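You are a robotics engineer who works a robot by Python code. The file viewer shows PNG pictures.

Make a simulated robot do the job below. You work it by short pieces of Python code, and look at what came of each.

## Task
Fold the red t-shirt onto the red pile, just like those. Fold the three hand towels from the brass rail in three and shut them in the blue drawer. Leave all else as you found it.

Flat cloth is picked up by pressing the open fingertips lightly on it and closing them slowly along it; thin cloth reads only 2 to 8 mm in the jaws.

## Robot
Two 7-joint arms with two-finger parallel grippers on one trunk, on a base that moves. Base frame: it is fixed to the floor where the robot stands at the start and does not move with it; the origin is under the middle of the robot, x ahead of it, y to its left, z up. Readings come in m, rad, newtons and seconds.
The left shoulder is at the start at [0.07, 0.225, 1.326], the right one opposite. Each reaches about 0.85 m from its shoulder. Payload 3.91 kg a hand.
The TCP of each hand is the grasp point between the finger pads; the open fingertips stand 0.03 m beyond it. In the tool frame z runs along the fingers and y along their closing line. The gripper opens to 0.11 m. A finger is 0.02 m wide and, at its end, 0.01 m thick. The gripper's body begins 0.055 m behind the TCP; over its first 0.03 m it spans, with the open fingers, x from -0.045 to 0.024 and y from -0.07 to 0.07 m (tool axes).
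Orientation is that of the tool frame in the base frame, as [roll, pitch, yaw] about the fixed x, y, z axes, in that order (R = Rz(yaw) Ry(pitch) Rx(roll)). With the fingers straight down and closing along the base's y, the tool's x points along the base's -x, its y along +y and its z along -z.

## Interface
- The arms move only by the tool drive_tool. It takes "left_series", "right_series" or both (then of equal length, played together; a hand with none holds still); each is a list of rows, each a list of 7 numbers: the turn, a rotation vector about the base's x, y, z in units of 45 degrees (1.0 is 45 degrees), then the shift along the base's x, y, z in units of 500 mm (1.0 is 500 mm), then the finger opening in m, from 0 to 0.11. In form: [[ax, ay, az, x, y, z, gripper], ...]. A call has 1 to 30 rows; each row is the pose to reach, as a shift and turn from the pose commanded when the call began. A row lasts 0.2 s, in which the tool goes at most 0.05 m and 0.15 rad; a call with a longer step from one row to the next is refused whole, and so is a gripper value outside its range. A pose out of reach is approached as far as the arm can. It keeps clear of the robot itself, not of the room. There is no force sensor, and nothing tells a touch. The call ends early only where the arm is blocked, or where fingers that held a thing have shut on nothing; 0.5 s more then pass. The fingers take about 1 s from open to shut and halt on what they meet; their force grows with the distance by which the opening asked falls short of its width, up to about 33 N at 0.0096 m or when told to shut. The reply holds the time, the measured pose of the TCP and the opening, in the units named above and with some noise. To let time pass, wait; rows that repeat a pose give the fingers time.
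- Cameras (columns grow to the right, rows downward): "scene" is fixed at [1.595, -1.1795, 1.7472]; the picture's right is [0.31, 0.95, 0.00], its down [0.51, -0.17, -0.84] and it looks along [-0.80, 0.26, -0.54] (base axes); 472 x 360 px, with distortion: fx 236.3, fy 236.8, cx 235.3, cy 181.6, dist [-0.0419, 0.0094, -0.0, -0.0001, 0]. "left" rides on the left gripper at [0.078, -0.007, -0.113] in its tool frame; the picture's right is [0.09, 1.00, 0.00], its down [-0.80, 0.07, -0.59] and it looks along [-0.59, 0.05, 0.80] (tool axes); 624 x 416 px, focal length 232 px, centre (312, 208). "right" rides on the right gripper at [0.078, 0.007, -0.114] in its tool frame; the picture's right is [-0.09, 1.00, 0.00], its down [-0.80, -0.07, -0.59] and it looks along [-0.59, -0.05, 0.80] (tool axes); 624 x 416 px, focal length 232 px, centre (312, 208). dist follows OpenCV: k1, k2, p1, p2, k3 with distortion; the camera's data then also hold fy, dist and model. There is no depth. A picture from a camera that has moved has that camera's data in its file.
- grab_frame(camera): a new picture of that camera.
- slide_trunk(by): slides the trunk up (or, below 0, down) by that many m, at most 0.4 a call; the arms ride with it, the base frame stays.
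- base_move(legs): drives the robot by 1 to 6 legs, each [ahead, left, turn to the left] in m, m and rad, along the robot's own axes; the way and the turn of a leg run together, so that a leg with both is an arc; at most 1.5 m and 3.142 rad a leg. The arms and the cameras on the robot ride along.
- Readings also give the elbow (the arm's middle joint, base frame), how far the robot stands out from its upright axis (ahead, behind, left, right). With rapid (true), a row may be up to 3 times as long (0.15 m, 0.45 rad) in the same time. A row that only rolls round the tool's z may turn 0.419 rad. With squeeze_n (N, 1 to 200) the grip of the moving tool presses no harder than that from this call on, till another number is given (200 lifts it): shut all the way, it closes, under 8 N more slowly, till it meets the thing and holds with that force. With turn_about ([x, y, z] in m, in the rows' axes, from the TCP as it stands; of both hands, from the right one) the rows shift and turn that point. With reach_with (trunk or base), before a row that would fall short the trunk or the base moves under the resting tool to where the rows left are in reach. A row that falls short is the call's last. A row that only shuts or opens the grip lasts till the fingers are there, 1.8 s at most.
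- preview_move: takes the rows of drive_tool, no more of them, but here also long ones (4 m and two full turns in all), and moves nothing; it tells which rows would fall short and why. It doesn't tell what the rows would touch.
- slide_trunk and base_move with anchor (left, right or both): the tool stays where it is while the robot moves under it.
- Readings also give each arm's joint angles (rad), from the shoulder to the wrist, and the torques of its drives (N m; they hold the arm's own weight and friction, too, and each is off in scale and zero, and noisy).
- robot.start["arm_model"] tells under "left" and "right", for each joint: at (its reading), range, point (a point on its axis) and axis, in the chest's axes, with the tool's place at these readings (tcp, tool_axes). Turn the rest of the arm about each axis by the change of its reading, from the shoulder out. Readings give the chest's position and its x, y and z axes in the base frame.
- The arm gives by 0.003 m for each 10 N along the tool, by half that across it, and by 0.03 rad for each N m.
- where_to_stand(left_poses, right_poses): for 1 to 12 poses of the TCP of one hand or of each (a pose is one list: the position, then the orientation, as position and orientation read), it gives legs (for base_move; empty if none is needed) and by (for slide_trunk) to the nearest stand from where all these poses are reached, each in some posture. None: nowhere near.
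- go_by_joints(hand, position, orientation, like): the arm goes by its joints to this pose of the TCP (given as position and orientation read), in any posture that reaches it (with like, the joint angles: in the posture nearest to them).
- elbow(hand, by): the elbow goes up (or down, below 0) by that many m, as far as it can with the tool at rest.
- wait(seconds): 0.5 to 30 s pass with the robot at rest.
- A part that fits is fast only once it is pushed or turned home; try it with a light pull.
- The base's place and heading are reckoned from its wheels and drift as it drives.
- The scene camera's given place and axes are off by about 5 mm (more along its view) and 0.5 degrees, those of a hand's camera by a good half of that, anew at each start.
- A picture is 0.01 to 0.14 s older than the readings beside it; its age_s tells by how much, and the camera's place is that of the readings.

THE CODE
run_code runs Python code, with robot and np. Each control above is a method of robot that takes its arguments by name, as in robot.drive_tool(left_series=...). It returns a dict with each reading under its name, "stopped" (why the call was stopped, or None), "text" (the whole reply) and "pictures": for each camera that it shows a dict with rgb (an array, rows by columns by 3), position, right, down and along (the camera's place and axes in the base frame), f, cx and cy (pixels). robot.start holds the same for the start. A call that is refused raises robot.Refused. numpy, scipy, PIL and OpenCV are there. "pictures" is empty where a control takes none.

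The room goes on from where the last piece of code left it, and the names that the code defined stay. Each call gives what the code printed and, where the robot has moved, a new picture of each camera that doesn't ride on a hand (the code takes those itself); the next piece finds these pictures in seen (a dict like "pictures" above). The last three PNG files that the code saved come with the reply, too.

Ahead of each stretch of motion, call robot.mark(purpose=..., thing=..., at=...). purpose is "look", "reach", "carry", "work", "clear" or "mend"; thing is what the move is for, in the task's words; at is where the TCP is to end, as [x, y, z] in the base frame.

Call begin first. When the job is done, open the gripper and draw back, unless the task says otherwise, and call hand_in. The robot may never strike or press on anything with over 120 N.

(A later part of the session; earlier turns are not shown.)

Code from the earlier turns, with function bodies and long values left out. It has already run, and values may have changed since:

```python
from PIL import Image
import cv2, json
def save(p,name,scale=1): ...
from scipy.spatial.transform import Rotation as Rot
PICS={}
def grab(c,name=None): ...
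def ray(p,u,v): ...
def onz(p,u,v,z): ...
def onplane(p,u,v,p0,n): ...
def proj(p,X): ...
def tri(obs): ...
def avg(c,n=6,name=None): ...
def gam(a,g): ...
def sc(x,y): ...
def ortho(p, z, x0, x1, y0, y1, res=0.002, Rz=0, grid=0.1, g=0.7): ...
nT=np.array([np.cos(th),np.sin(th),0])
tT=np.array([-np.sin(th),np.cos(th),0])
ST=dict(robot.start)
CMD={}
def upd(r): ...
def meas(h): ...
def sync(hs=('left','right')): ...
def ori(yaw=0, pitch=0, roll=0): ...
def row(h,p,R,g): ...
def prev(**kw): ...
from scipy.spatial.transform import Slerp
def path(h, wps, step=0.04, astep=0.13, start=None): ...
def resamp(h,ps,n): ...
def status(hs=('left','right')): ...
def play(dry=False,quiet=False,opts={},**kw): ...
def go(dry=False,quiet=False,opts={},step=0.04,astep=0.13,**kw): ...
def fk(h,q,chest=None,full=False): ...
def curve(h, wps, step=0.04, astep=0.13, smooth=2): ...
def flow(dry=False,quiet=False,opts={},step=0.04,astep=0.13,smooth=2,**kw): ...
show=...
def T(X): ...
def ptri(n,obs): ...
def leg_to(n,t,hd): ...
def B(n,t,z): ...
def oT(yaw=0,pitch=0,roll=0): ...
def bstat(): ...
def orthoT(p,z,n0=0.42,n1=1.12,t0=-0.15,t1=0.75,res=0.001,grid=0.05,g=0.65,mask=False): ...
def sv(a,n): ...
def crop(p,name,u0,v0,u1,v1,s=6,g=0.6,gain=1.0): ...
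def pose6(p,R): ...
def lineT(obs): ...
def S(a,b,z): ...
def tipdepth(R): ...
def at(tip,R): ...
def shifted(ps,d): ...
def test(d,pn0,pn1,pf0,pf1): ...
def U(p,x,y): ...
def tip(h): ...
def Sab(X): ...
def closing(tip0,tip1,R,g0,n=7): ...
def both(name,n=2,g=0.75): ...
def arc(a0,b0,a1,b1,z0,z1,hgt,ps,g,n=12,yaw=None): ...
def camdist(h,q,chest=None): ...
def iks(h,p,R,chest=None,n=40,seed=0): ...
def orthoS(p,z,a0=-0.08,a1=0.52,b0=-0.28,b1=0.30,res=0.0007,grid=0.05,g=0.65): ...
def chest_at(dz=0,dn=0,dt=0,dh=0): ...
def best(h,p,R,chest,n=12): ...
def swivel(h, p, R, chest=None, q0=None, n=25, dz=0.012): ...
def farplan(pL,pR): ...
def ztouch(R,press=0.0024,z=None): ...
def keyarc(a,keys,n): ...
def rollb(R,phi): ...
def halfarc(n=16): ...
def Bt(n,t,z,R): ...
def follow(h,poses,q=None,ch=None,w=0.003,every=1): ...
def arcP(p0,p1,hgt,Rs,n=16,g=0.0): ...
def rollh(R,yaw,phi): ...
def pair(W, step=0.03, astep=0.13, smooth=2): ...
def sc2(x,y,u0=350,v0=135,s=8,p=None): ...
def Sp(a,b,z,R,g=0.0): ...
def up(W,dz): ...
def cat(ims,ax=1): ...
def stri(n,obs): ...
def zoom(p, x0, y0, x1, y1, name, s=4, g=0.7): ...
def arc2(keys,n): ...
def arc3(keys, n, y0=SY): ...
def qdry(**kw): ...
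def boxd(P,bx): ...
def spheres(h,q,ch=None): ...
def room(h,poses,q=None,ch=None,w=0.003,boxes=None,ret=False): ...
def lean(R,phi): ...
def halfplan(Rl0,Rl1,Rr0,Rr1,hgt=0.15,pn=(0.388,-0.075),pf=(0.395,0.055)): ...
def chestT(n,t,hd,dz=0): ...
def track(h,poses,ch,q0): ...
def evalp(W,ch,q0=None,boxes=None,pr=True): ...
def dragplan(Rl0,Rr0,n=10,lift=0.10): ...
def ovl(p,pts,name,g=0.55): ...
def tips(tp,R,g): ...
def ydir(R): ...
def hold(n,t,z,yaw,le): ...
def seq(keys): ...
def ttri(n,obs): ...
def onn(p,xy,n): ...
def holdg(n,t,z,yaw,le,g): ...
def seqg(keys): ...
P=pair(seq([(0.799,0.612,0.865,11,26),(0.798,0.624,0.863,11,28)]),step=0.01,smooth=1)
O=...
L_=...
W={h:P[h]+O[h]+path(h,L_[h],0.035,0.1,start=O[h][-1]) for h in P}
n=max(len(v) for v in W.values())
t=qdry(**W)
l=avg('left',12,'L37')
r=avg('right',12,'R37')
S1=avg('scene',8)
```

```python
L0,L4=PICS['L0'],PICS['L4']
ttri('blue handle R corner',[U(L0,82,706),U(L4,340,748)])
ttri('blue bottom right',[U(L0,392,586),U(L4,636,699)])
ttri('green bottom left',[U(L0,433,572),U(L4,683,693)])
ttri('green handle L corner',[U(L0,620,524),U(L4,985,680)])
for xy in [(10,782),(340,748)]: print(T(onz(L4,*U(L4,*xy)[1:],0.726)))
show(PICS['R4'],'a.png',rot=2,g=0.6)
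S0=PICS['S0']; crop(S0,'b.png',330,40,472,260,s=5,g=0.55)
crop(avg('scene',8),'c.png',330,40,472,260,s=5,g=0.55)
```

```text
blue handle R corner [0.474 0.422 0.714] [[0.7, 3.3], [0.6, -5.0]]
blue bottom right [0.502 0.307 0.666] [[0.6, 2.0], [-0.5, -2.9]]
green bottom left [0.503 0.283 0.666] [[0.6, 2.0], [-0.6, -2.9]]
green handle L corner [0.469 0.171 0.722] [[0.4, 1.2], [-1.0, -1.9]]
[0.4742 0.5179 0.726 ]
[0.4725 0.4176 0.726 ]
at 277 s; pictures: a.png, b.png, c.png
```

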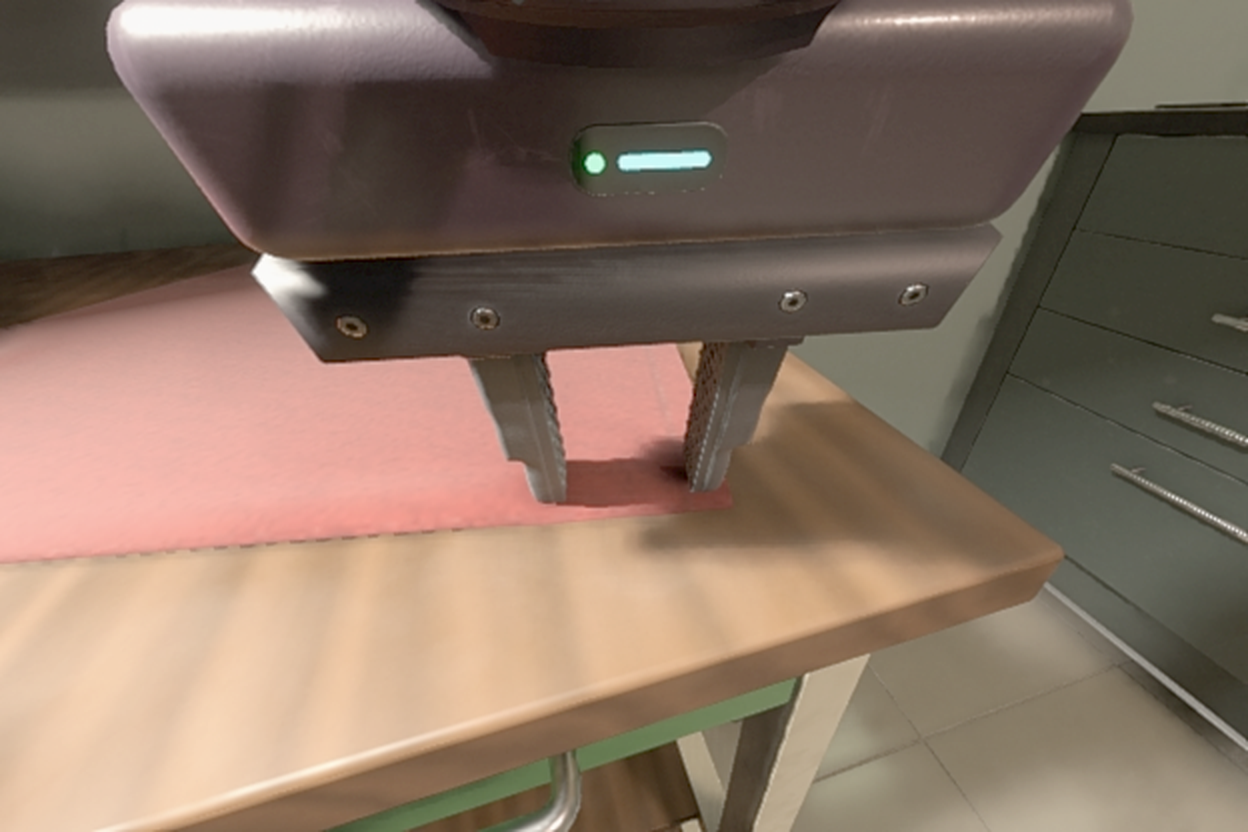

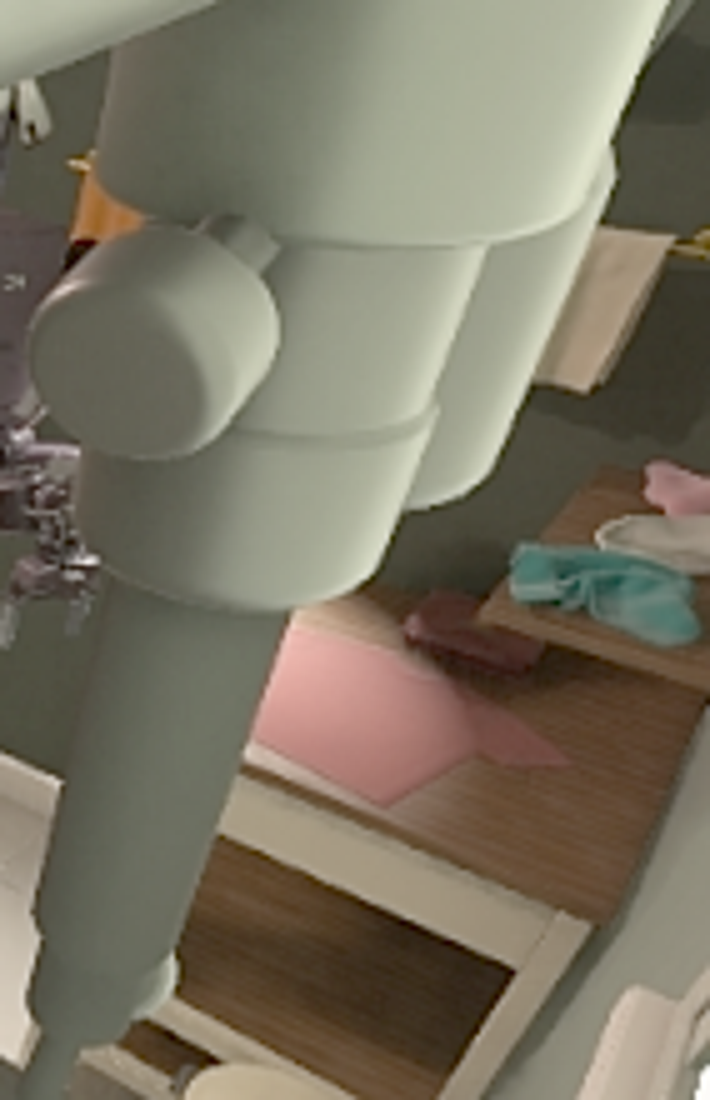

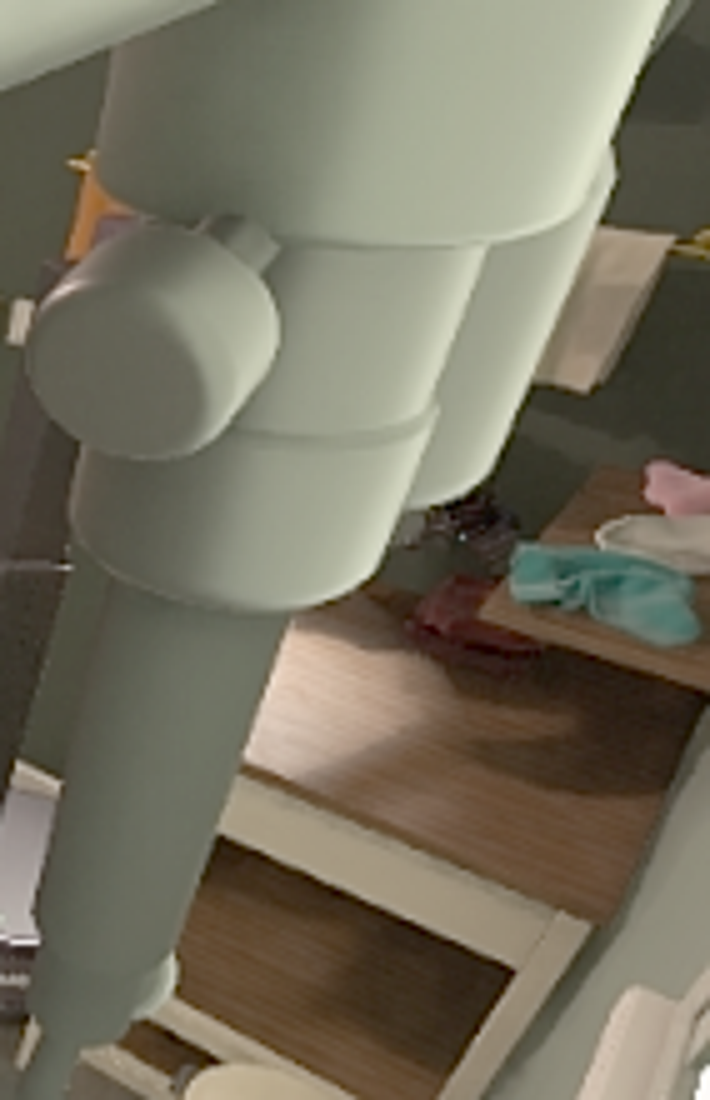

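```python
def oF(z,x):
    z=B(*z);z=z/np.linalg.norm(z);x=B(*x);x=x-z*(x@z);x/=np.linalg.norm(x)
    return Rot.from_matrix(np.c_[x,np.cross(z,x),z])
def dirT(yaw,el): 
    y,e=np.radians(yaw),np.radians(el); return (np.cos(y)*np.cos(e),np.sin(y)*np.cos(e),np.sin(e))
def oS(yaw,el,side):   # fingers toward yaw at elevation el, jaws closing in the upright plane, camera on the left (+1) or right (-1)
    y=np.radians(yaw); return oF(dirT(yaw,el),(-np.sin(y)*side,np.cos(y)*side,0))
def Tp(n,t,z,R,g=0.0): return (at(B(n,t,z),R),R,g)
for side in (-1,1):
    Rh=oS(5,-20,side); Rm=Slerp([0,1],Rot.concatenate([CMD['left'][1],Rh]))([0.35,0.75])
    Wl=[Tp(0.57,0.50,0.95,Rm[0],0.04),Tp(0.41,0.475,0.87,Rm[1],0.04),Tp(0.40,0.475,0.755,Rh,0.04)]
    Pl=curve('left',Wl,0.045,0.14)
    pull=[Tp(0.488,0.475,0.715,Rh,0.04)]+[Tp(0.488-d,0.475,0.715,oS(5,-20-40*d,side),0.0) for d in (0.1,0.2,0.3,0.4)]
    print(side,len(Pl),qdry(left=Pl+pull)[:330]); room('left',Pl+pull); follow('left',Pl+pull,every=4)
```

```text
-1 13 every row is in reach
left {'wall': (-0.005, 'upper', 2), 'table': (0.035, 'hand', 13)}
   [0.65 0.54 0.97] [ 1.33  0.48 -1.86  1.7  -0.41 -0.64  1.72] elb [0.23 0.63 1.26] cam 0.11 e 0.0
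   [0.53 0.5  0.96] [ 1.14  0.88 -1.94  2.09  0.05 -0.61  1.78] elb [0.1  0.63 1.23] cam 0.11 e 0.0
   [0.41 0.48 0.89] [ 0.8   1.11 -2.11  2.06  0.59 -0.18  1.84] elb [0.01 0.6  1.22] cam 0.11 e 0.0
   [0.37 0.47 0.77] [ 0.38  0.8  -1.98  1.4   0.95  0.18  2.47] elb [0.04 0.54 1.12] cam 0.11 e 0.0
   [0.16 0.47 0.73] [ 0.15  1.   -2.05  1.26  1.1   0.32  2.58] elb [-0.03  0.52  1.15] cam 0.11 e 0.0
   [0.06 0.47 0.73] [-0.02  1.03 -2.03  1.07  1.24  0.39  2.71] elb [-0.05  0.5   1.16] cam 0.11 e 0.0001
1 11 every row is in reach
left {'wall': (-0.007, 'upper', 4), 'table': (0.034, 'hand', 11), 'rail': (0.055, 'upper', 3)}
   [0.65 0.54 0.97] [ 1.4   0.45 -1.98  1.74 -0.34 -0.71  1.53] elb [0.24 0.63 1.27] cam 0.11 e 0.0
   [0.51 0.49 0.94] [ 1.38  0.59 -2.57  2.09  0.82 -0.84  0.34] elb [0.19 0.64 1.26] cam 0.11 e 0.0001
   [0.39 0.47 0.85] [ 0.87  0.78 -2.57  1.79  1.2  -0.24 -0.44] elb [0.09 0.6  1.17] cam 0.11 e 0.0
   [0.36 0.47 0.73] [ 0.59  0.57 -2.51  1.18  1.2  -0.11 -0.37] elb [0.12 0.55 1.1 ] cam 0.11 e 0.0
   [0.06 0.47 0.73] [ 0.19  0.9  -2.53  0.96  1.47  0.09 -0.27] elb [-0.01  0.51  1.13] cam 0.11 e 0.0001
at 277 s; pictures: scene
```

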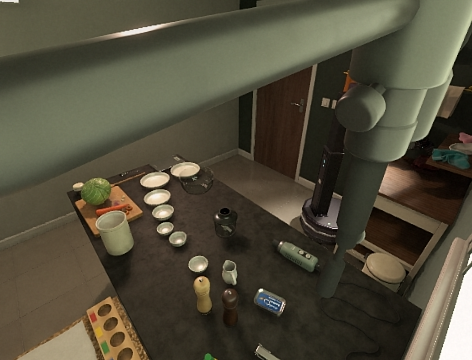

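```python
robot.mark(purpose='reach',thing='blue drawer handle',at=[float(x) for x in B(0.458,0.475,0.725)])
r_=robot.base_move(legs=[leg_to(0.21,0.07,55)]); print(r_['stopped']); upd(r_); sync(); status(); bstat()
side=-1
Rh=oS(8,-20,side); Rm=Slerp([0,1],Rot.concatenate([CMD['left'][1],Rh]))([0.35,0.75])
Wl=[Tp(0.50,0.48,0.93,Rm[0],0.04),Tp(0.40,0.472,0.86,Rm[1],0.04),Tp(0.395,0.47,0.76,Rh,0.04)]
Pl=curve('left',Wl,0.045,0.14)
pull=[Tp(0.488,0.475,0.715,Rh,0.04)]+[Tp(0.488-d,0.475,0.715,oS(8,-20-40*d,side),0.0) for d in (0.1,0.2,0.3,0.4)]
print(side,len(Pl),qdry(left=Pl+pull)[:330]); room('left',Pl+pull); follow('left',Pl+pull,every=4)
for sd in (1,-1):
  for Rr in (oS(78,25,sd),):
    Pr=curve('right',[Tp(0.70,0.42,1.02,Slerp([0,1],Rot.concatenate([CMD['right'][1],Rr]))(0.5),0.05),Tp(0.69,0.44,1.11,Rr,0.05)],0.045,0.14)
    print(sd,len(Pr),qdry(right=Pr)[:300]); room('right',Pr); follow('right',Pr,every=5)
```

```text
None
left p [0.3092 0.7064 0.9676] err mm [0. 0. 0.] ang [0. 0. 0.] gap 0.0301 elb [-0.09, 0.55, 1.263] 
    q [1.365, 0.377, -1.869, 1.588, -0.457, -0.62, 1.653] tau [13.72, -1.97, 10.66, 1.86, 1.52, -0.24, -0.15]
right p [0.4383 0.6959 0.9623] err mm [0. 0. 0.] ang [0. 0. 0.] gap 0.0298 elb [0.518, 0.218, 1.054] 
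    q [0.14, 0.414, -0.408, 1.803, -0.11, -1.042, 0.848] tau [13.27, 0.58, 6.08, 8.21, 0.63, 0.85, -0.06]
t 283.0 base [0.1603, 0.1514, 1.402] chest [0.1634, 0.1547, 1.3267] out [0.62, 0.26, 0.39, 0.41]
base T [0.2093 0.0695 0.    ] 55.32868287734141
left T [0.5788 0.5095 0.9676] elbow T [0.1509 0.5365 1.263 ]
right T [0.6913 0.4455 0.9623] elbow T [ 0.5616 -0.0213  1.054 ]
-1 13 every row is in reach
left {'table': (0.035, 'hand', 13)}
   [0.56 0.5  0.96] [ 1.33  0.47 -1.86  1.67 -0.39 -0.61  1.7 ] elb [0.13 0.54 1.26] cam 0.11 e 0.0
   [0.47 0.48 0.94] [ 1.14  0.8  -1.88  1.91 -0.04 -0.49  1.84] elb [0.02 0.53 1.23] cam 0.11 e 0.0
   [0.39 0.47 0.88] [ 0.86  0.96 -1.92  1.84  0.35 -0.15  2.04] elb [-0.05  0.5   1.2 ] cam 0.11 e 0.0
   [0.37 0.47 0.77] [ 0.48  0.71 -1.79  1.3   0.66  0.21  2.52] elb [-0.02  0.45  1.11] cam 0.11 e 0.0
   [0.16 0.47 0.73] [ 0.35  1.01 -1.87  1.31  0.72  0.36  2.55] elb [-0.1   0.44  1.16] cam 0.11 e 0.0
   [0.06 0.47 0.73] [ 0.25  1.12 -1.89  1.24  0.81  0.47  2.61] elb [-0.13  0.43  1.18] cam 0.11 e 0.0
1 13 every row is in reach
right {}
   [0.69 0.44 0.97] [ 0.06  0.38 -0.28  1.85 -0.23 -0.94  0.92] elb [ 0.54 -0.04  1.05] cam 0.11 e 0.0
   [0.69 0.4  1.02] [-0.2   0.29  0.12  1.94 -0.57 -0.29  1.32] elb [ 0.49 -0.08  1.04] cam 0.11 e 0.0
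   [0.69 0.41 1.08] [-0.18  0.09  0.21  1.81 -0.61  0.24  1.53] elb [ 0.44 -0.05  1.03] cam 0.11 e 0.0
   [0.68 0.41 1.1 ] [-0.14 -0.02  0.21  1.75 -0.6   0.42  1.6 ] elb [ 0.42 -0.02  1.03] cam 0.11 e 0.0
-1 16 every row is in reach
right {}
   [0.69 0.44 0.97] [ 0.17  0.53 -0.57  1.84  0.09 -1.01  0.77] elb [ 0.59 -0.03  1.07] cam 0.11 e 0.0001
   [0.68 0.41 1.01] [ 0.29  0.74 -1.11  1.89  0.97 -0.69  0.03] elb [ 0.63 -0.05  1.1 ] cam 0.11 e 0.0
   [0.68 0.4  1.05] [ 0.35  0.81 -1.26  1.8   1.14 -0.2  -0.35] elb [ 0.65 -0.05  1.12] cam 0.11 e 0.0
   [0.68 0.41 1.1 ] [ 0.5   0.91 -1.36  1.68  1.08  0.22 -0.61] elb [ 0.68 -0.05  1.15] cam 0.11 e 0.0
at 284 s; pictures: scene
```

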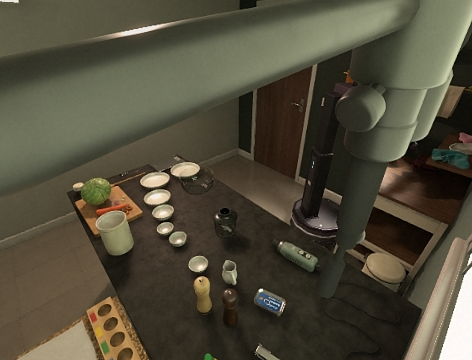

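```python
Rr=oS(92,22,1)
Pr=curve('right',[Tp(0.69,0.42,1.02,Slerp([0,1],Rot.concatenate([CMD['right'][1],Rr]))(0.5),0.04),Tp(0.68,0.43,1.11,Rr,0.05)],0.045,0.14)
t=qdry(left=Pl,right=Pr);print(len(Pl),len(Pr),t); room('right',Pr)
if 'fall short' not in t:
    play(left=Pl,right=Pr,opts={'squeeze_n':200})
    l=avg('left',4,'Ld0');r=avg('right',6,'Rd0'); show(l,'a.png',rot=1,g=0.6); show(r,'b.png',rot=3,g=0.6)
```

```text
13 13 every row is in reach
right {}
left p [0.1359 0.5787 0.7699] err mm [ 0.2  1.2 -0.4] ang [ 0.003 -0.004  0.002] gap 0.0411 elb [-0.207, 0.398, 1.113] 
    q [0.489, 0.71, -1.806, 1.3, 0.675, 0.208, 2.52] tau [7.04, 3.85, 4.67, 4.78, 1.72, 0.36, -0.14]
right p [0.4479 0.6524 1.0984] err mm [ 0.7  0.1 -0.4] ang [-0.004  0.     0.   ] gap 0.0486 elb [0.397, 0.191, 1.026] 
    q [-0.03, -0.03, 0.433, 1.677, -1.059, 0.339, 1.627] tau [9.35, 0.98, 0.12, 8.87, 0.0, 1.31, 0.01]
t 288.4 base [0.1603, 0.1515, 1.402] chest [0.1624, 0.1551, 1.3265] out [0.58, 0.26, 0.48, 0.4]
at 288 s; pictures: scene, a.png, b.png
```

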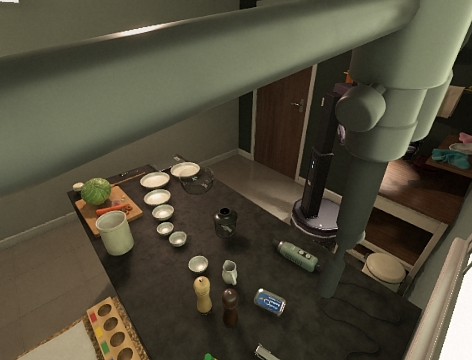

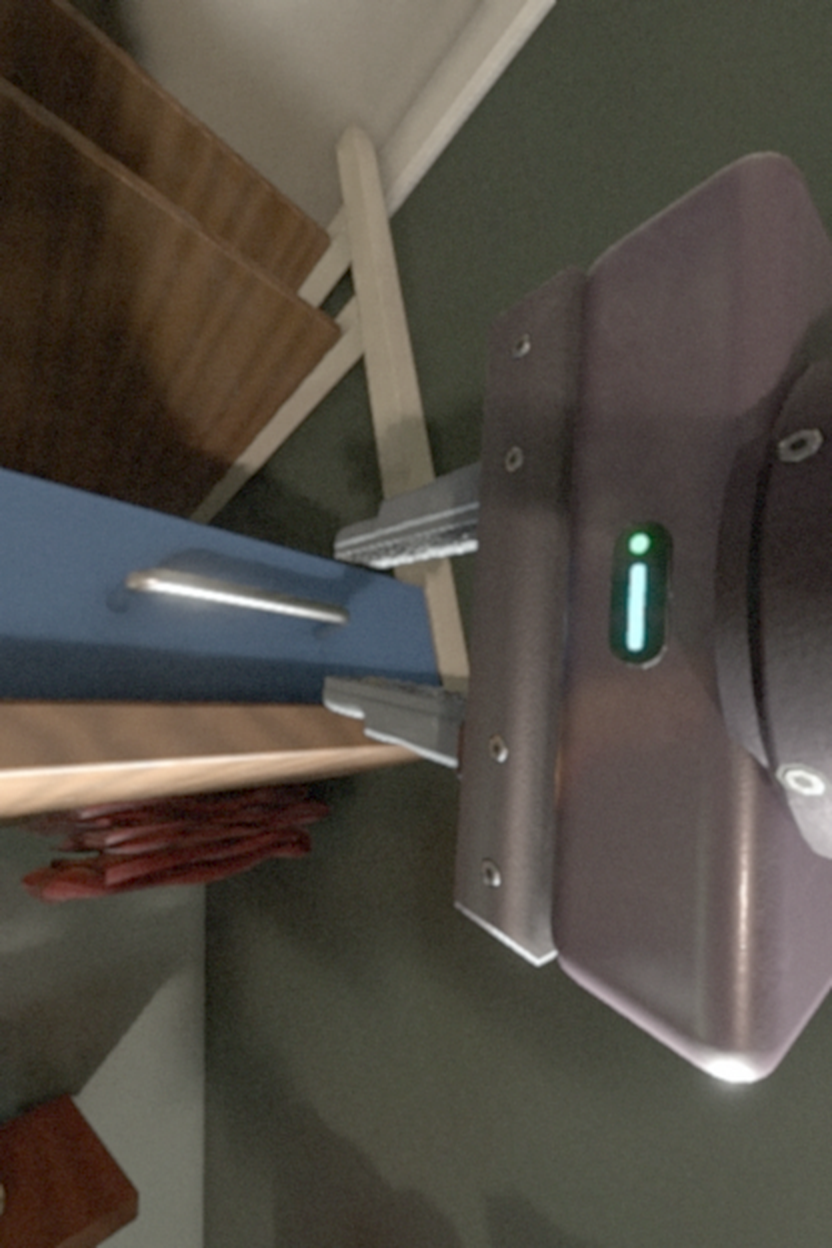

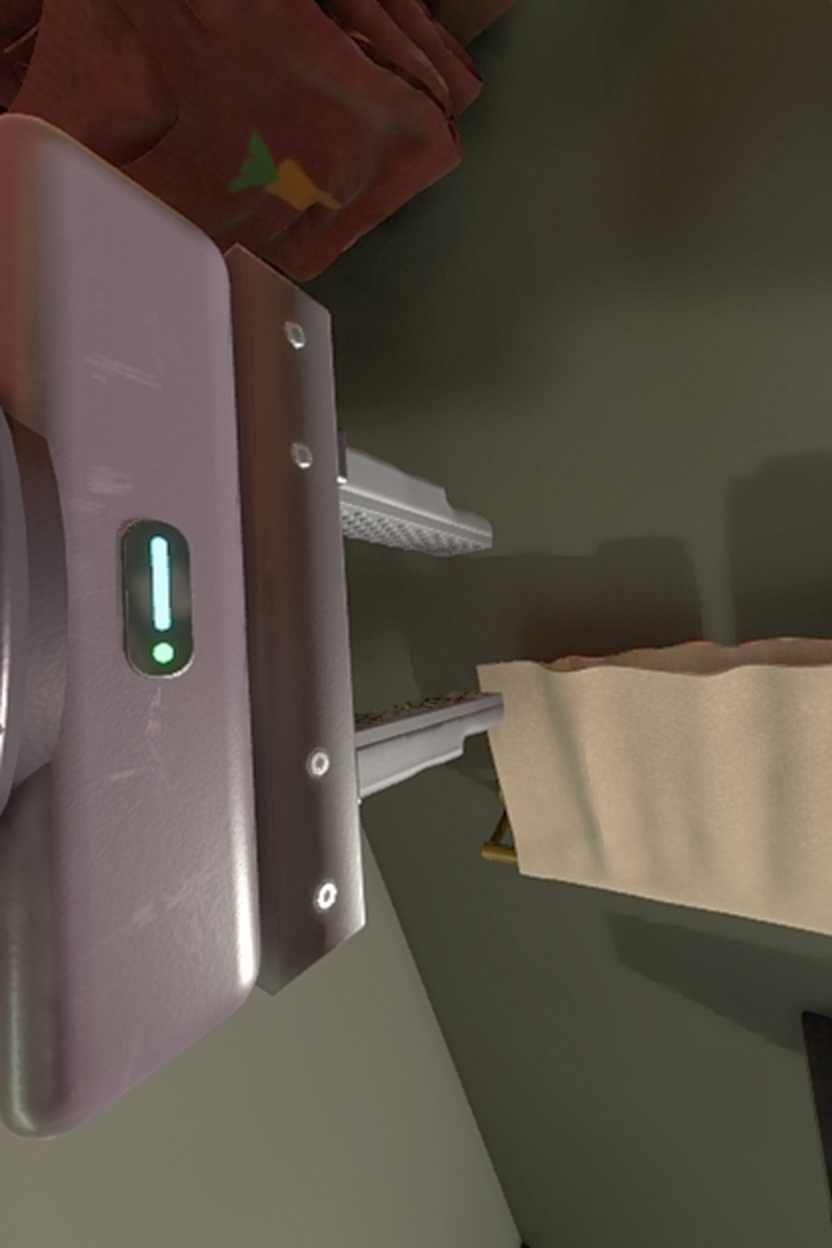

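```python
def urot(p):
    r_,d_=np.array(p['right']),np.array(p['down']); al=np.array(p['along'])
    upv=np.array([0,0,1.0])
    if abs(al[2])>0.93:
        hd=ST['robot x, y, heading'][2]; upv=np.array([np.cos(hd),np.sin(hd),0])
    return int(np.argmax([-d_@upv,r_@upv,d_@upv,-r_@upv]))
def ups(p,name,g=0.65,pts=(),k=None,box=None,s=2):
    k=urot(p) if k is None else k; p['k']=k
    a=np.ascontiguousarray(np.rot90(gam(p['rgb'],g),k)); im=np.array(Image.fromarray(a).resize((a.shape[1]*2,a.shape[0]*2),Image.BICUBIC))
    for poly,col in pts:
        xy=W2(p,np.array(poly)).round().astype(np.int32)
        if len(xy)>1: cv2.polylines(im,[xy],True,col,1)
        else: cv2.circle(im,tuple(int(v) for v in xy[0]),4,col,1)
    if box:
        x0,y0,x1,y1=box; im=np.array(Image.fromarray(im).crop(box).resize(((x1-x0)*s,(y1-y0)*s),Image.BICUBIC))
        for x in range((x0//50+1)*50,x1,50):
            cv2.line(im,((x-x0)*s,0),((x-x0)*s,8),(255,255,0),1); cv2.putText(im,str(x),((x-x0)*s+2,20),0,0.45,(255,255,0),1)
        for y in range((y0//50+1)*50,y1,50):
            cv2.line(im,(0,(y-y0)*s),(8,(y-y0)*s),(255,255,0),1); cv2.putText(im,str(y),(10,(y-y0)*s+4),0,0.45,(255,255,0),1)
    if name: Image.fromarray(im).save(name)
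    return im
def V(p,x,y):
    X,Y=(x-0.5)/2,(y-0.5)/2; k=p['k']
    u,v=[(X,Y),(623-Y,X),(623-X,415-Y),(Y,415-X)][k]; return (p,u,v)
def W2(p,P):
    uv=proj(p,P); u,v=uv[...,0],uv[...,1]; k=p['k']
    X,Y=[(u,v),(v,623-u),(623-u,415-v),(415-v,u)][k]; return np.stack([X*2+0.5,Y*2+0.5],-1)
def onT(p,x,y,ax,val):
    nrm={'n':nT,'t':tT,'z':np.array([0,0,1.0])}[ax]; return T(onplane(*V(p,x,y),nrm*val,nrm))
def look(name,n=3,g=0.65,ptsl=(),ptsr=()):
    l=avg('left',n,'L'+name);r=avg('right',n,'R'+name); a=ups(l,'a.png',g,ptsl);b=ups(r,'b.png',g,ptsr)
    return l,r
hb=[([B(0.472,0.422,0.718)],(255,255,0)),([B(0.472,0.522,0.718)],(255,255,0)),([B(0.502,0.312,0.666),B(0.502,0.632,0.666),B(0.502,0.632,0.77),B(0.502,0.312,0.77)],(0,255,0)),([B(0.465,0.3,0.80),B(0.465,0.68,0.80)],(0,255,255))]
ups(l,'a.png',pts=hb);ups(r,'b.png'); print(l['k'],r['k'],T(np.array(l['position'])),T(np.array(r['position'])))
```

```text
3 1 [0.2756 0.3757 0.8149] [0.6075 0.2912 1.0624]
at 288 s; pictures: a.png, b.png
```

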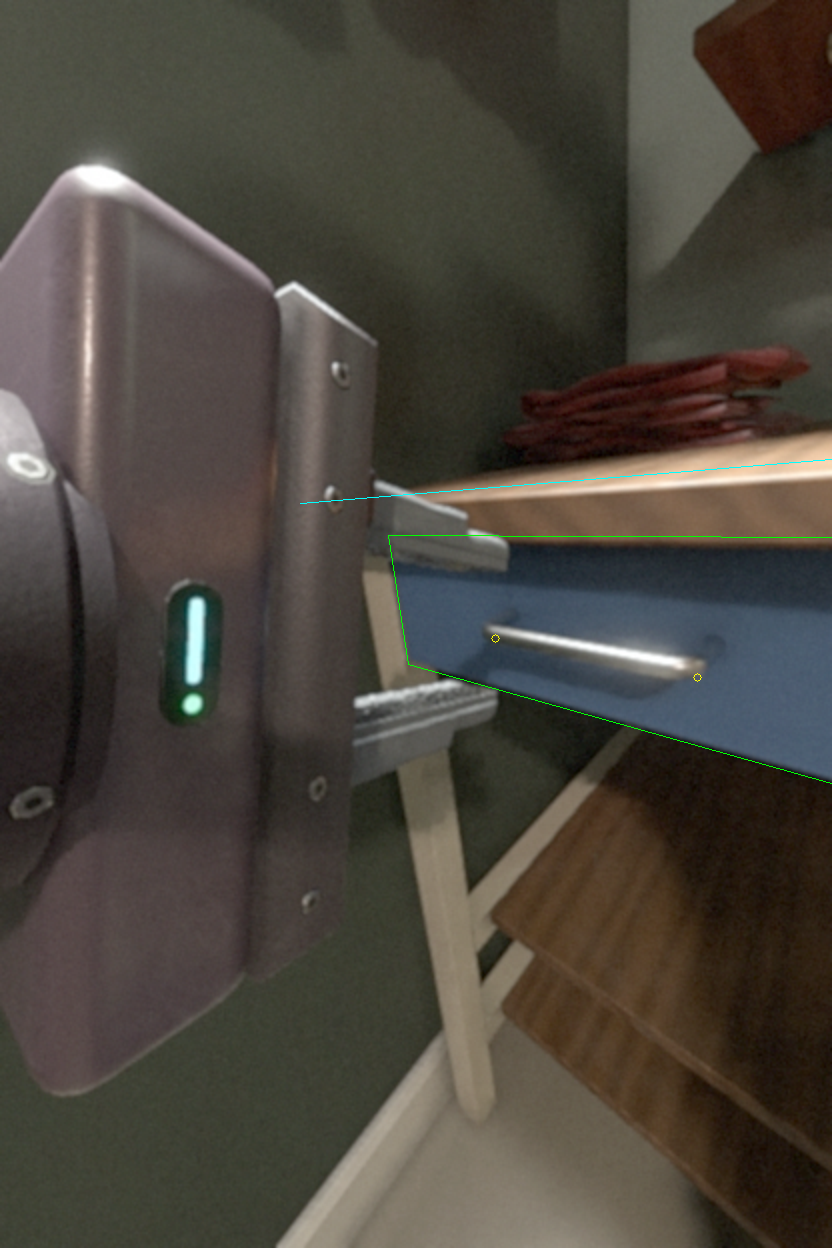

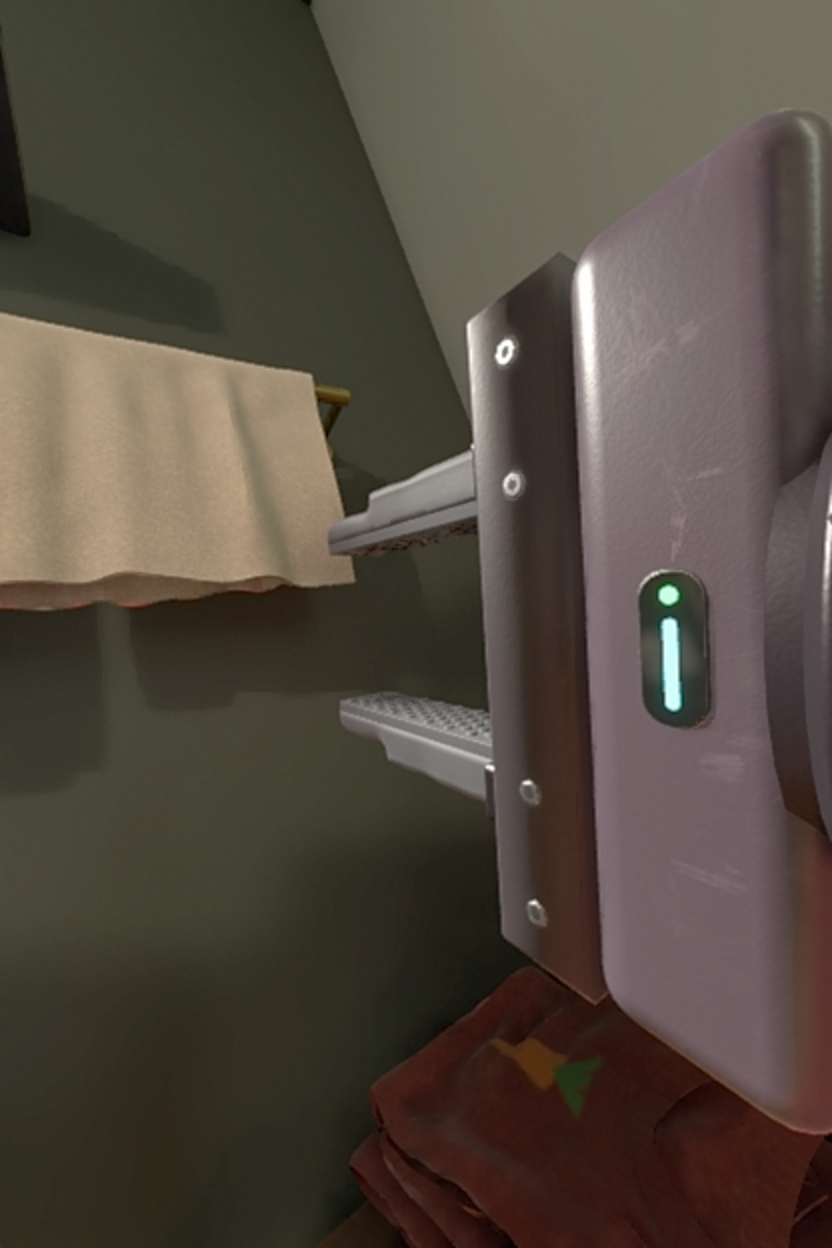

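```python
print(onT(l,492,630,'n',0.472),onT(l,690,667,'n',0.472))
Rh=oS(6,-16,-1)
W=curve('left',[Tp(0.44,0.474,0.736,Rh,0.036),Tp(0.484,0.476,0.7195,Rh,0.034)],0.025,0.1,smooth=1)
print(qdry(left=W)); robot.mark(purpose='reach',thing='blue drawer handle',at=[float(x) for x in W[-1][0]])
play(left=W+[(W[-1][0],Rh,0.0)])
l=avg('left',3,'Ld1'); ups(l,'a.png');
```

```text
[0.472  0.5234 0.7229] [0.472  0.4247 0.7218]
every row is in reach
left p [0.2128 0.6214 0.7267] err mm [ 0.   0.3 -1.1] ang [ 0.009  0.011 -0.003] gap 0.0098 elb [-0.103, 0.394, 1.064] 
    q [0.445, 0.33, -1.679, 0.775, 0.625, 0.4, 2.571] tau [11.53, -3.66, 5.75, 7.1, 3.62, 1.09, 0.28]
t 291.2 base [0.1603, 0.1515, 1.402] chest [0.163, 0.1559, 1.3264] out [0.58, 0.26, 0.37, 0.4]
at 291 s; pictures: scene, a.png
```

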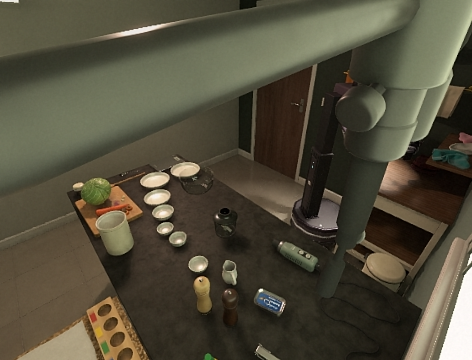

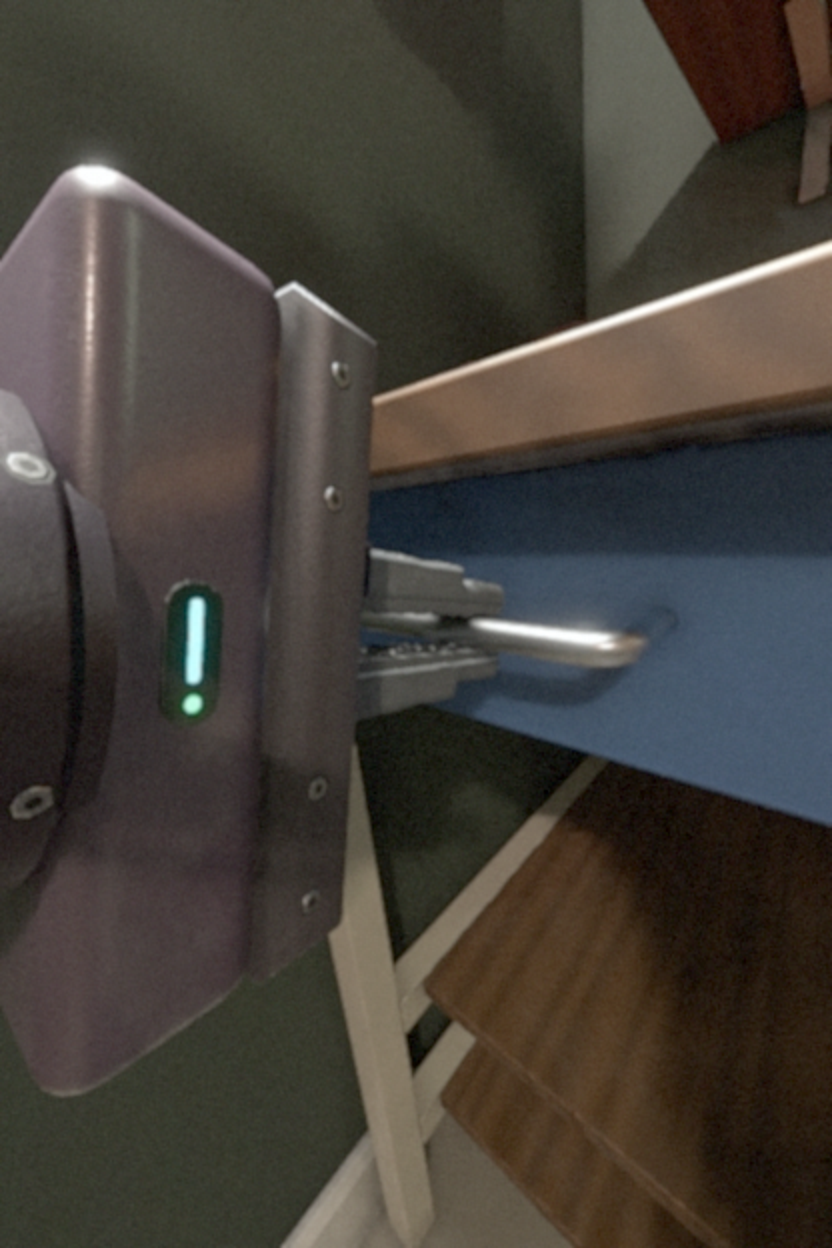

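```python
print(onT(l,445,708,'z',0.666),onT(l,830,821,'z',0.666),onT(PICS['Ld0'],440,673,'z',0.666),onT(PICS['Ld0'],830,780,'z',0.666))
p0,R0,_=CMD['left']; p0=p0+[0,0,-0.0005]
ds=[0.005,0.018,0.04,0.07,0.10,0.13,0.16,0.185,0.20]
W=[(p0-d*nT,R0,0.0) for d in ds]
print(qdry(left=W)); robot.mark(purpose='work',thing='blue drawer (pull open)',at=[float(x) for x in p0-0.3*nT])
play(left=W); l=avg('left',3,'Ld2'); ups(l,'a.png');
```

```text
[0.5079 0.5169 0.666 ] [0.507  0.3807 0.666 ] [0.5025 0.5977 0.666 ] [0.5038 0.3775 0.666 ]
every row is in reach
left p [0.0313 0.5398 0.7268] err mm [-0.2  3.2 -0.5] ang [ 0.009  0.011 -0.   ] gap 0.0098 elb [-0.215, 0.351, 1.095] 
    q [0.271, 0.712, -1.719, 0.981, 0.88, 0.559, 2.628] tau [4.9, 6.42, 3.24, 6.4, 3.92, 2.05, 0.37]
t 293.4 base [0.1603, 0.1515, 1.402] chest [0.1615, 0.1569, 1.3266] out [0.58, 0.26, 0.48, 0.39]
at 293 s; pictures: scene, a.png
```

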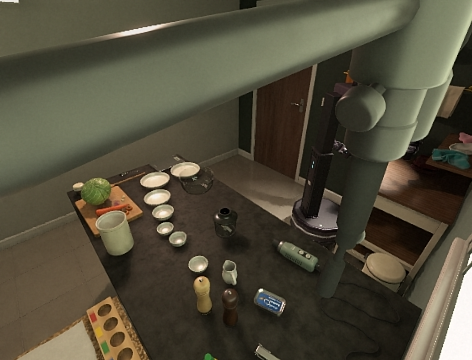

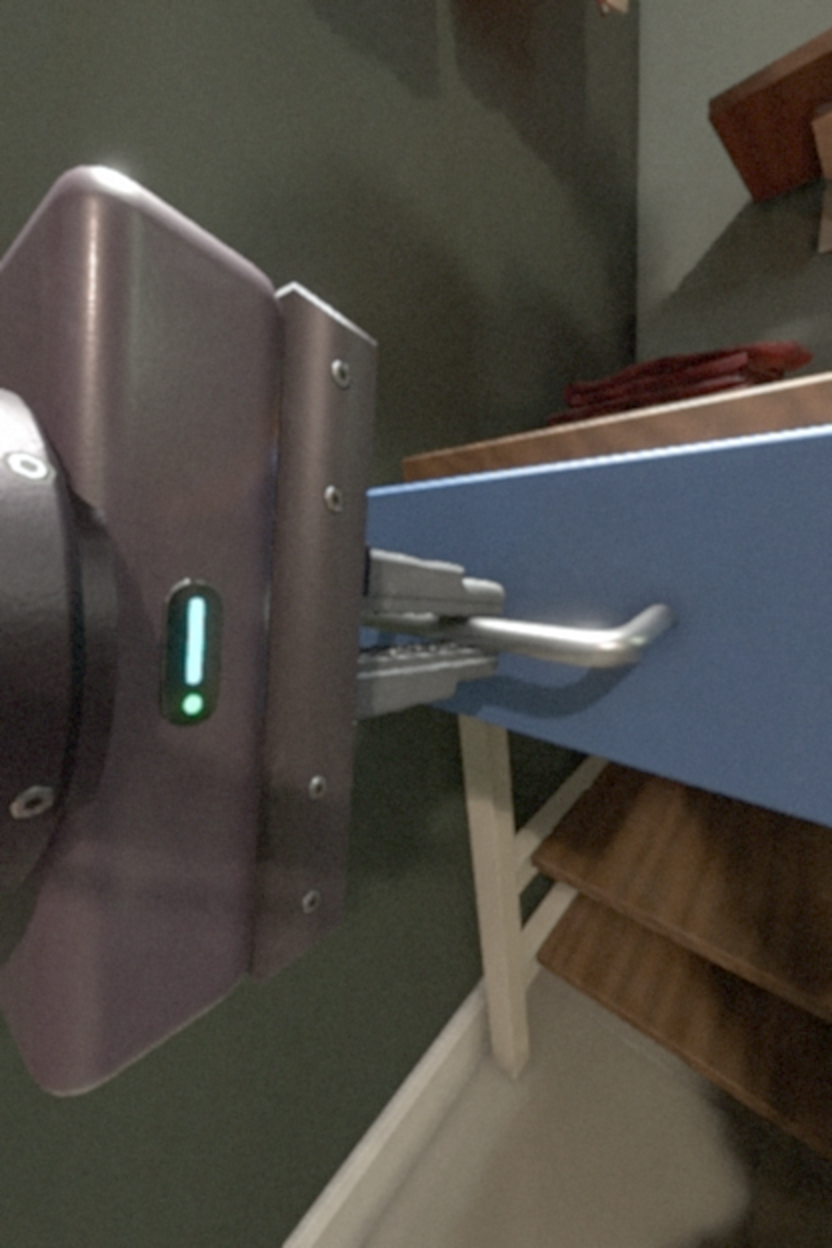

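```python
def barx(p):
    # column of the bar's right bend in the upright left picture
    return None
d0=0.20; ref=PICS['Ld2']['rgb'].astype(float)
for d1 in (0.26,0.295,0.325,0.355,0.385,0.41):
    k=max(2,int(round((d1-d0)/0.016)))
    W=[(p0-d*nT+0.02*d*tT,R0,0.0) for d in np.linspace(d0,d1,k+1)[1:]]
    play(left=W,quiet=True,opts={'squeeze_n':15}); d0=d1
    e=T(meas('left')[0]-CMD['left'][0]); pic=grab('left')
    a=np.rot90(pic['rgb'].astype(float),3)[290:345,270:350].mean(2); b=np.rot90(ref,3)[290:345,270:350].mean(2)
    sh=cv2.phaseCorrelate(a-a.mean(),b-b.mean())[0]
    print(d1,'err',(e*1000).round(1),'gap',ST['left_finger_gap'],'slip px',np.round(sh,1),ST['left_joint torques'])
    if e[0]>0.0045 or abs(sh[0])>2.5 or ST['left_finger_gap']<0.008: break
l=avg('left',3,'Ld3'); ups(l,'a.png');
```

```text
0.26 err [ 1.1 -1.  -0.6] gap 0.0102 slip px [-0.1 -0.9] [6.42, 11.37, 6.83, 2.2, 4.63, 0.46, 0.22]
0.295 err [ 0.2 -1.2 -0.6] gap 0.0102 slip px [-0.  -0.9] [6.01, 13.3, 6.55, 2.54, 4.48, 0.47, 0.13]
0.325 err [ 1.  -1.3 -0.6] gap 0.0102 slip px [-0.1 -0.9] [5.11, 14.9, 6.67, 2.32, 4.32, 0.43, 0.08]
0.355 err [ 1.8 -1.5 -0.5] gap 0.0102 slip px [-0.1 -0.8] [4.67, 16.33, 7.05, 2.06, 4.08, 0.52, 0.12]
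0.385 err [12.4  0.6  2.5] gap 0.0102 slip px [-0.1  1.9] [-3.02, 21.93, 3.08, -6.51, 1.71, -0.01, 0.2]
at 298 s; pictures: scene, a.png
```

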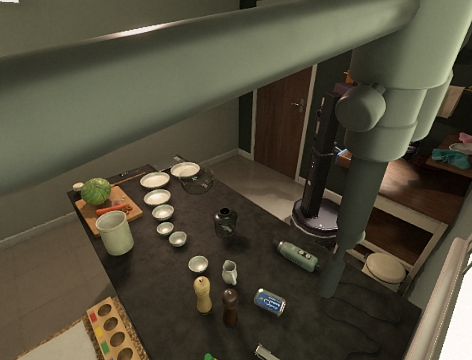

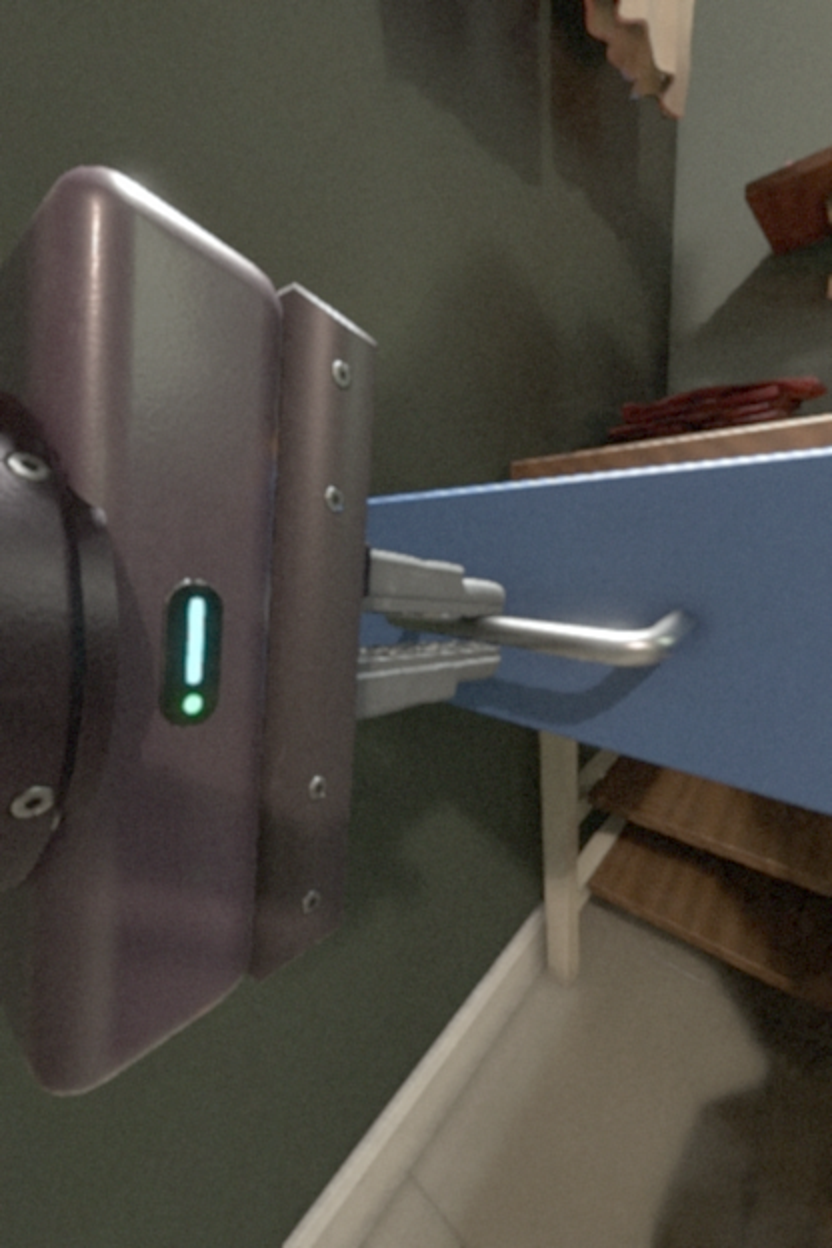

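```python
pm=meas('left')[0]; pc=CMD['left'][0]; pr_=pc+0.011*nT
W0=[(pr_,R0,0.012),(pr_-0.002*nT,R0,0.025),(pr_-0.01*nT,R0,0.036)]
robot.mark(purpose='clear',thing='blue drawer',at=[float(x) for x in at(B(0.2,0.44,0.93),oS(35,-45,-1))])
play(left=W0,quiet=True)
Wl=[Tp(0.075,0.478,0.735,oS(8,-20,-1),0.04),Tp(0.075,0.47,0.83,oS(15,-30,-1),0.04),Tp(0.22,0.44,0.93,oS(28,-45,-1),0.04)]
Pl=curve('left',Wl,0.04,0.13,smooth=1.5)
t=qdry(left=Pl);print(len(Pl),t);room('left',Pl);follow('left',Pl,every=3)
if 'fall short' not in t:
    play(left=Pl); l=avg('left',4,'Ld4'); ups(l,'a.png')
```

```text
9 every row is in reach
left {}
   [0.05 0.47 0.75] [-0.2   0.98 -1.23  1.01  0.86  0.9   2.62] elb [-0.15  0.37  1.15] cam 0.11 e 0.0001
   [0.06 0.46 0.85] [-0.28  1.45 -1.31  1.73  0.81  0.43  2.49] elb [-0.18  0.42  1.27] cam 0.11 e 0.0
   [0.14 0.44 0.91] [-0.22  1.62 -1.26  2.21  0.65 -0.05  2.41] elb [-0.18  0.43  1.32] cam 0.11 e 0.0
   [0.2  0.43 0.95] [-0.14  1.6  -1.17  2.44  0.5  -0.43  2.42] elb [-0.18  0.43  1.32] cam 0.11 e 0.0
left p [0.0011 0.4752 0.9507] err mm [ 0.4  0.4 -0.5] ang [-0.002  0.004 -0.   ] gap 0.0394 elb [-0.342, 0.317, 1.316] 
    q [-0.093, 1.6, -1.229, 2.449, 0.508, -0.44, 2.407] tau [1.99, 9.77, 2.79, 7.03, 1.27, 0.45, -0.12]
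t 302.4 base [0.1603, 0.1515, 1.402] chest [0.1616, 0.1545, 1.327] out [0.58, 0.26, 0.6, 0.39]
at 302 s; pictures: scene, a.png
```

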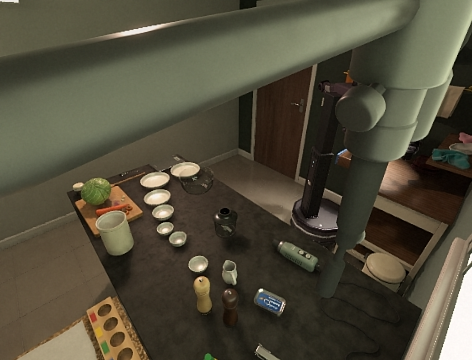

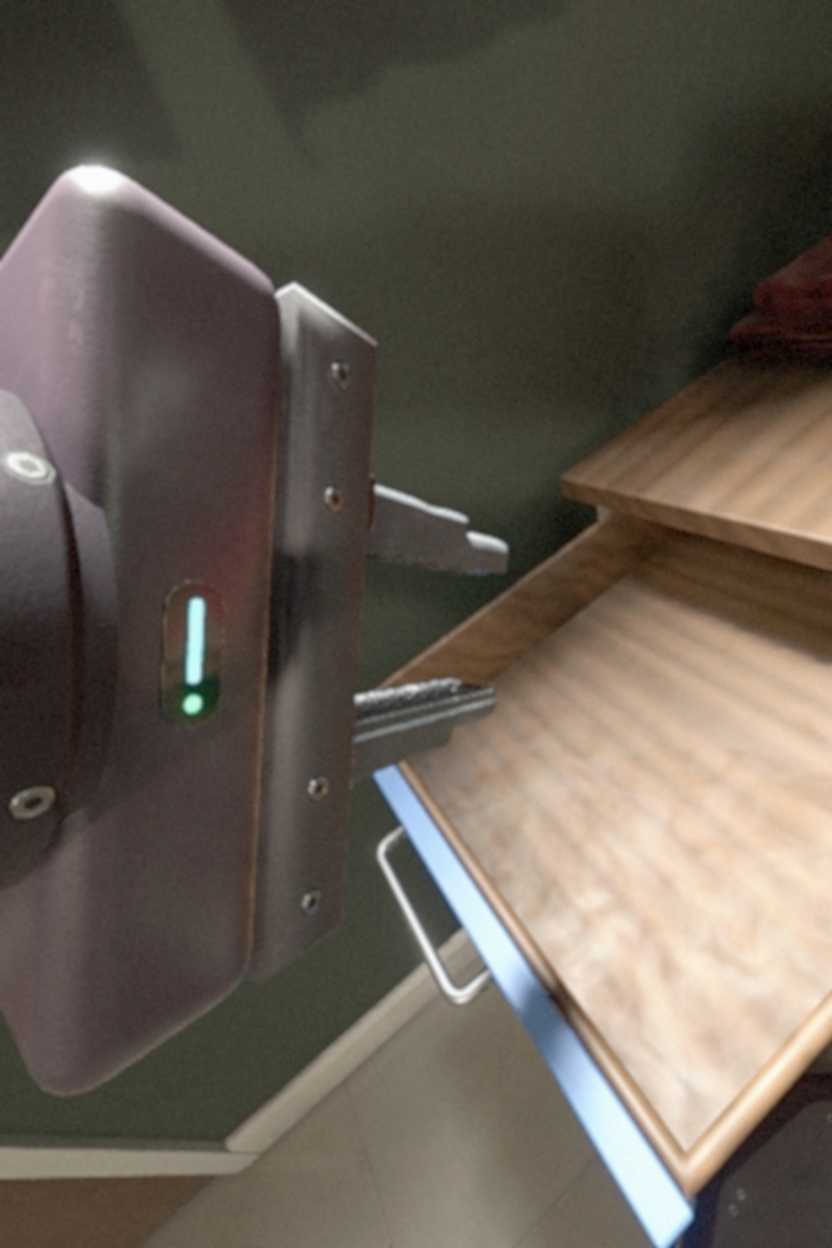

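```python
print(T(np.array(l['position'])))
for nm,xy,z in [('blue top outer R',(664,1246),0.776),('blue top inner R',(692,1212),0.776),('blue top outer mid',(376,775),0.776),('box inner front R',(686,1156),0.762),('box inner R wall',(830,995),0.762),('box outer R',(830,1040),0.762),('L wall top',(388,678),0.762),('L wall top',(598,523),0.762),
   ('floor back L',(632,573),0.682),('floor L',(497,678),0.682),('floor back',(830,650),0.682),('table corner',(562,477),0.80),('table edge',(830,548),0.80),('handle R',(457,998),0.722),('handle L',(381,852),0.722)]:
    print(nm,onT(l,*xy,'z',z).round(3))
ups(l,'a.png',box=(340,440,832,840),s=2); ups(l,'b.png',box=(500,900,832,1248),s=3);
```

```text
[0.172  0.3268 1.0357]
blue top outer R [0.147 0.321 0.776]
blue top inner R [0.16  0.321 0.776]
blue top outer mid [0.151 0.547 0.776]
box inner front R [0.169 0.33  0.762]
box inner R wall [0.25  0.329 0.762]
box outer R [0.237 0.322 0.762]
L wall top [0.203 0.636 0.762]
L wall top [0.458 0.631 0.762]
floor back L [0.485 0.623 0.682]
floor L [0.295 0.626 0.682]
floor back [0.484 0.44  0.682]
table corner [0.465 0.677 0.8  ]
table edge [0.455 0.442 0.8  ]
handle R [0.118 0.43  0.722]
handle L [0.119 0.533 0.722]
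at 302 s; pictures: a.png, b.png
```

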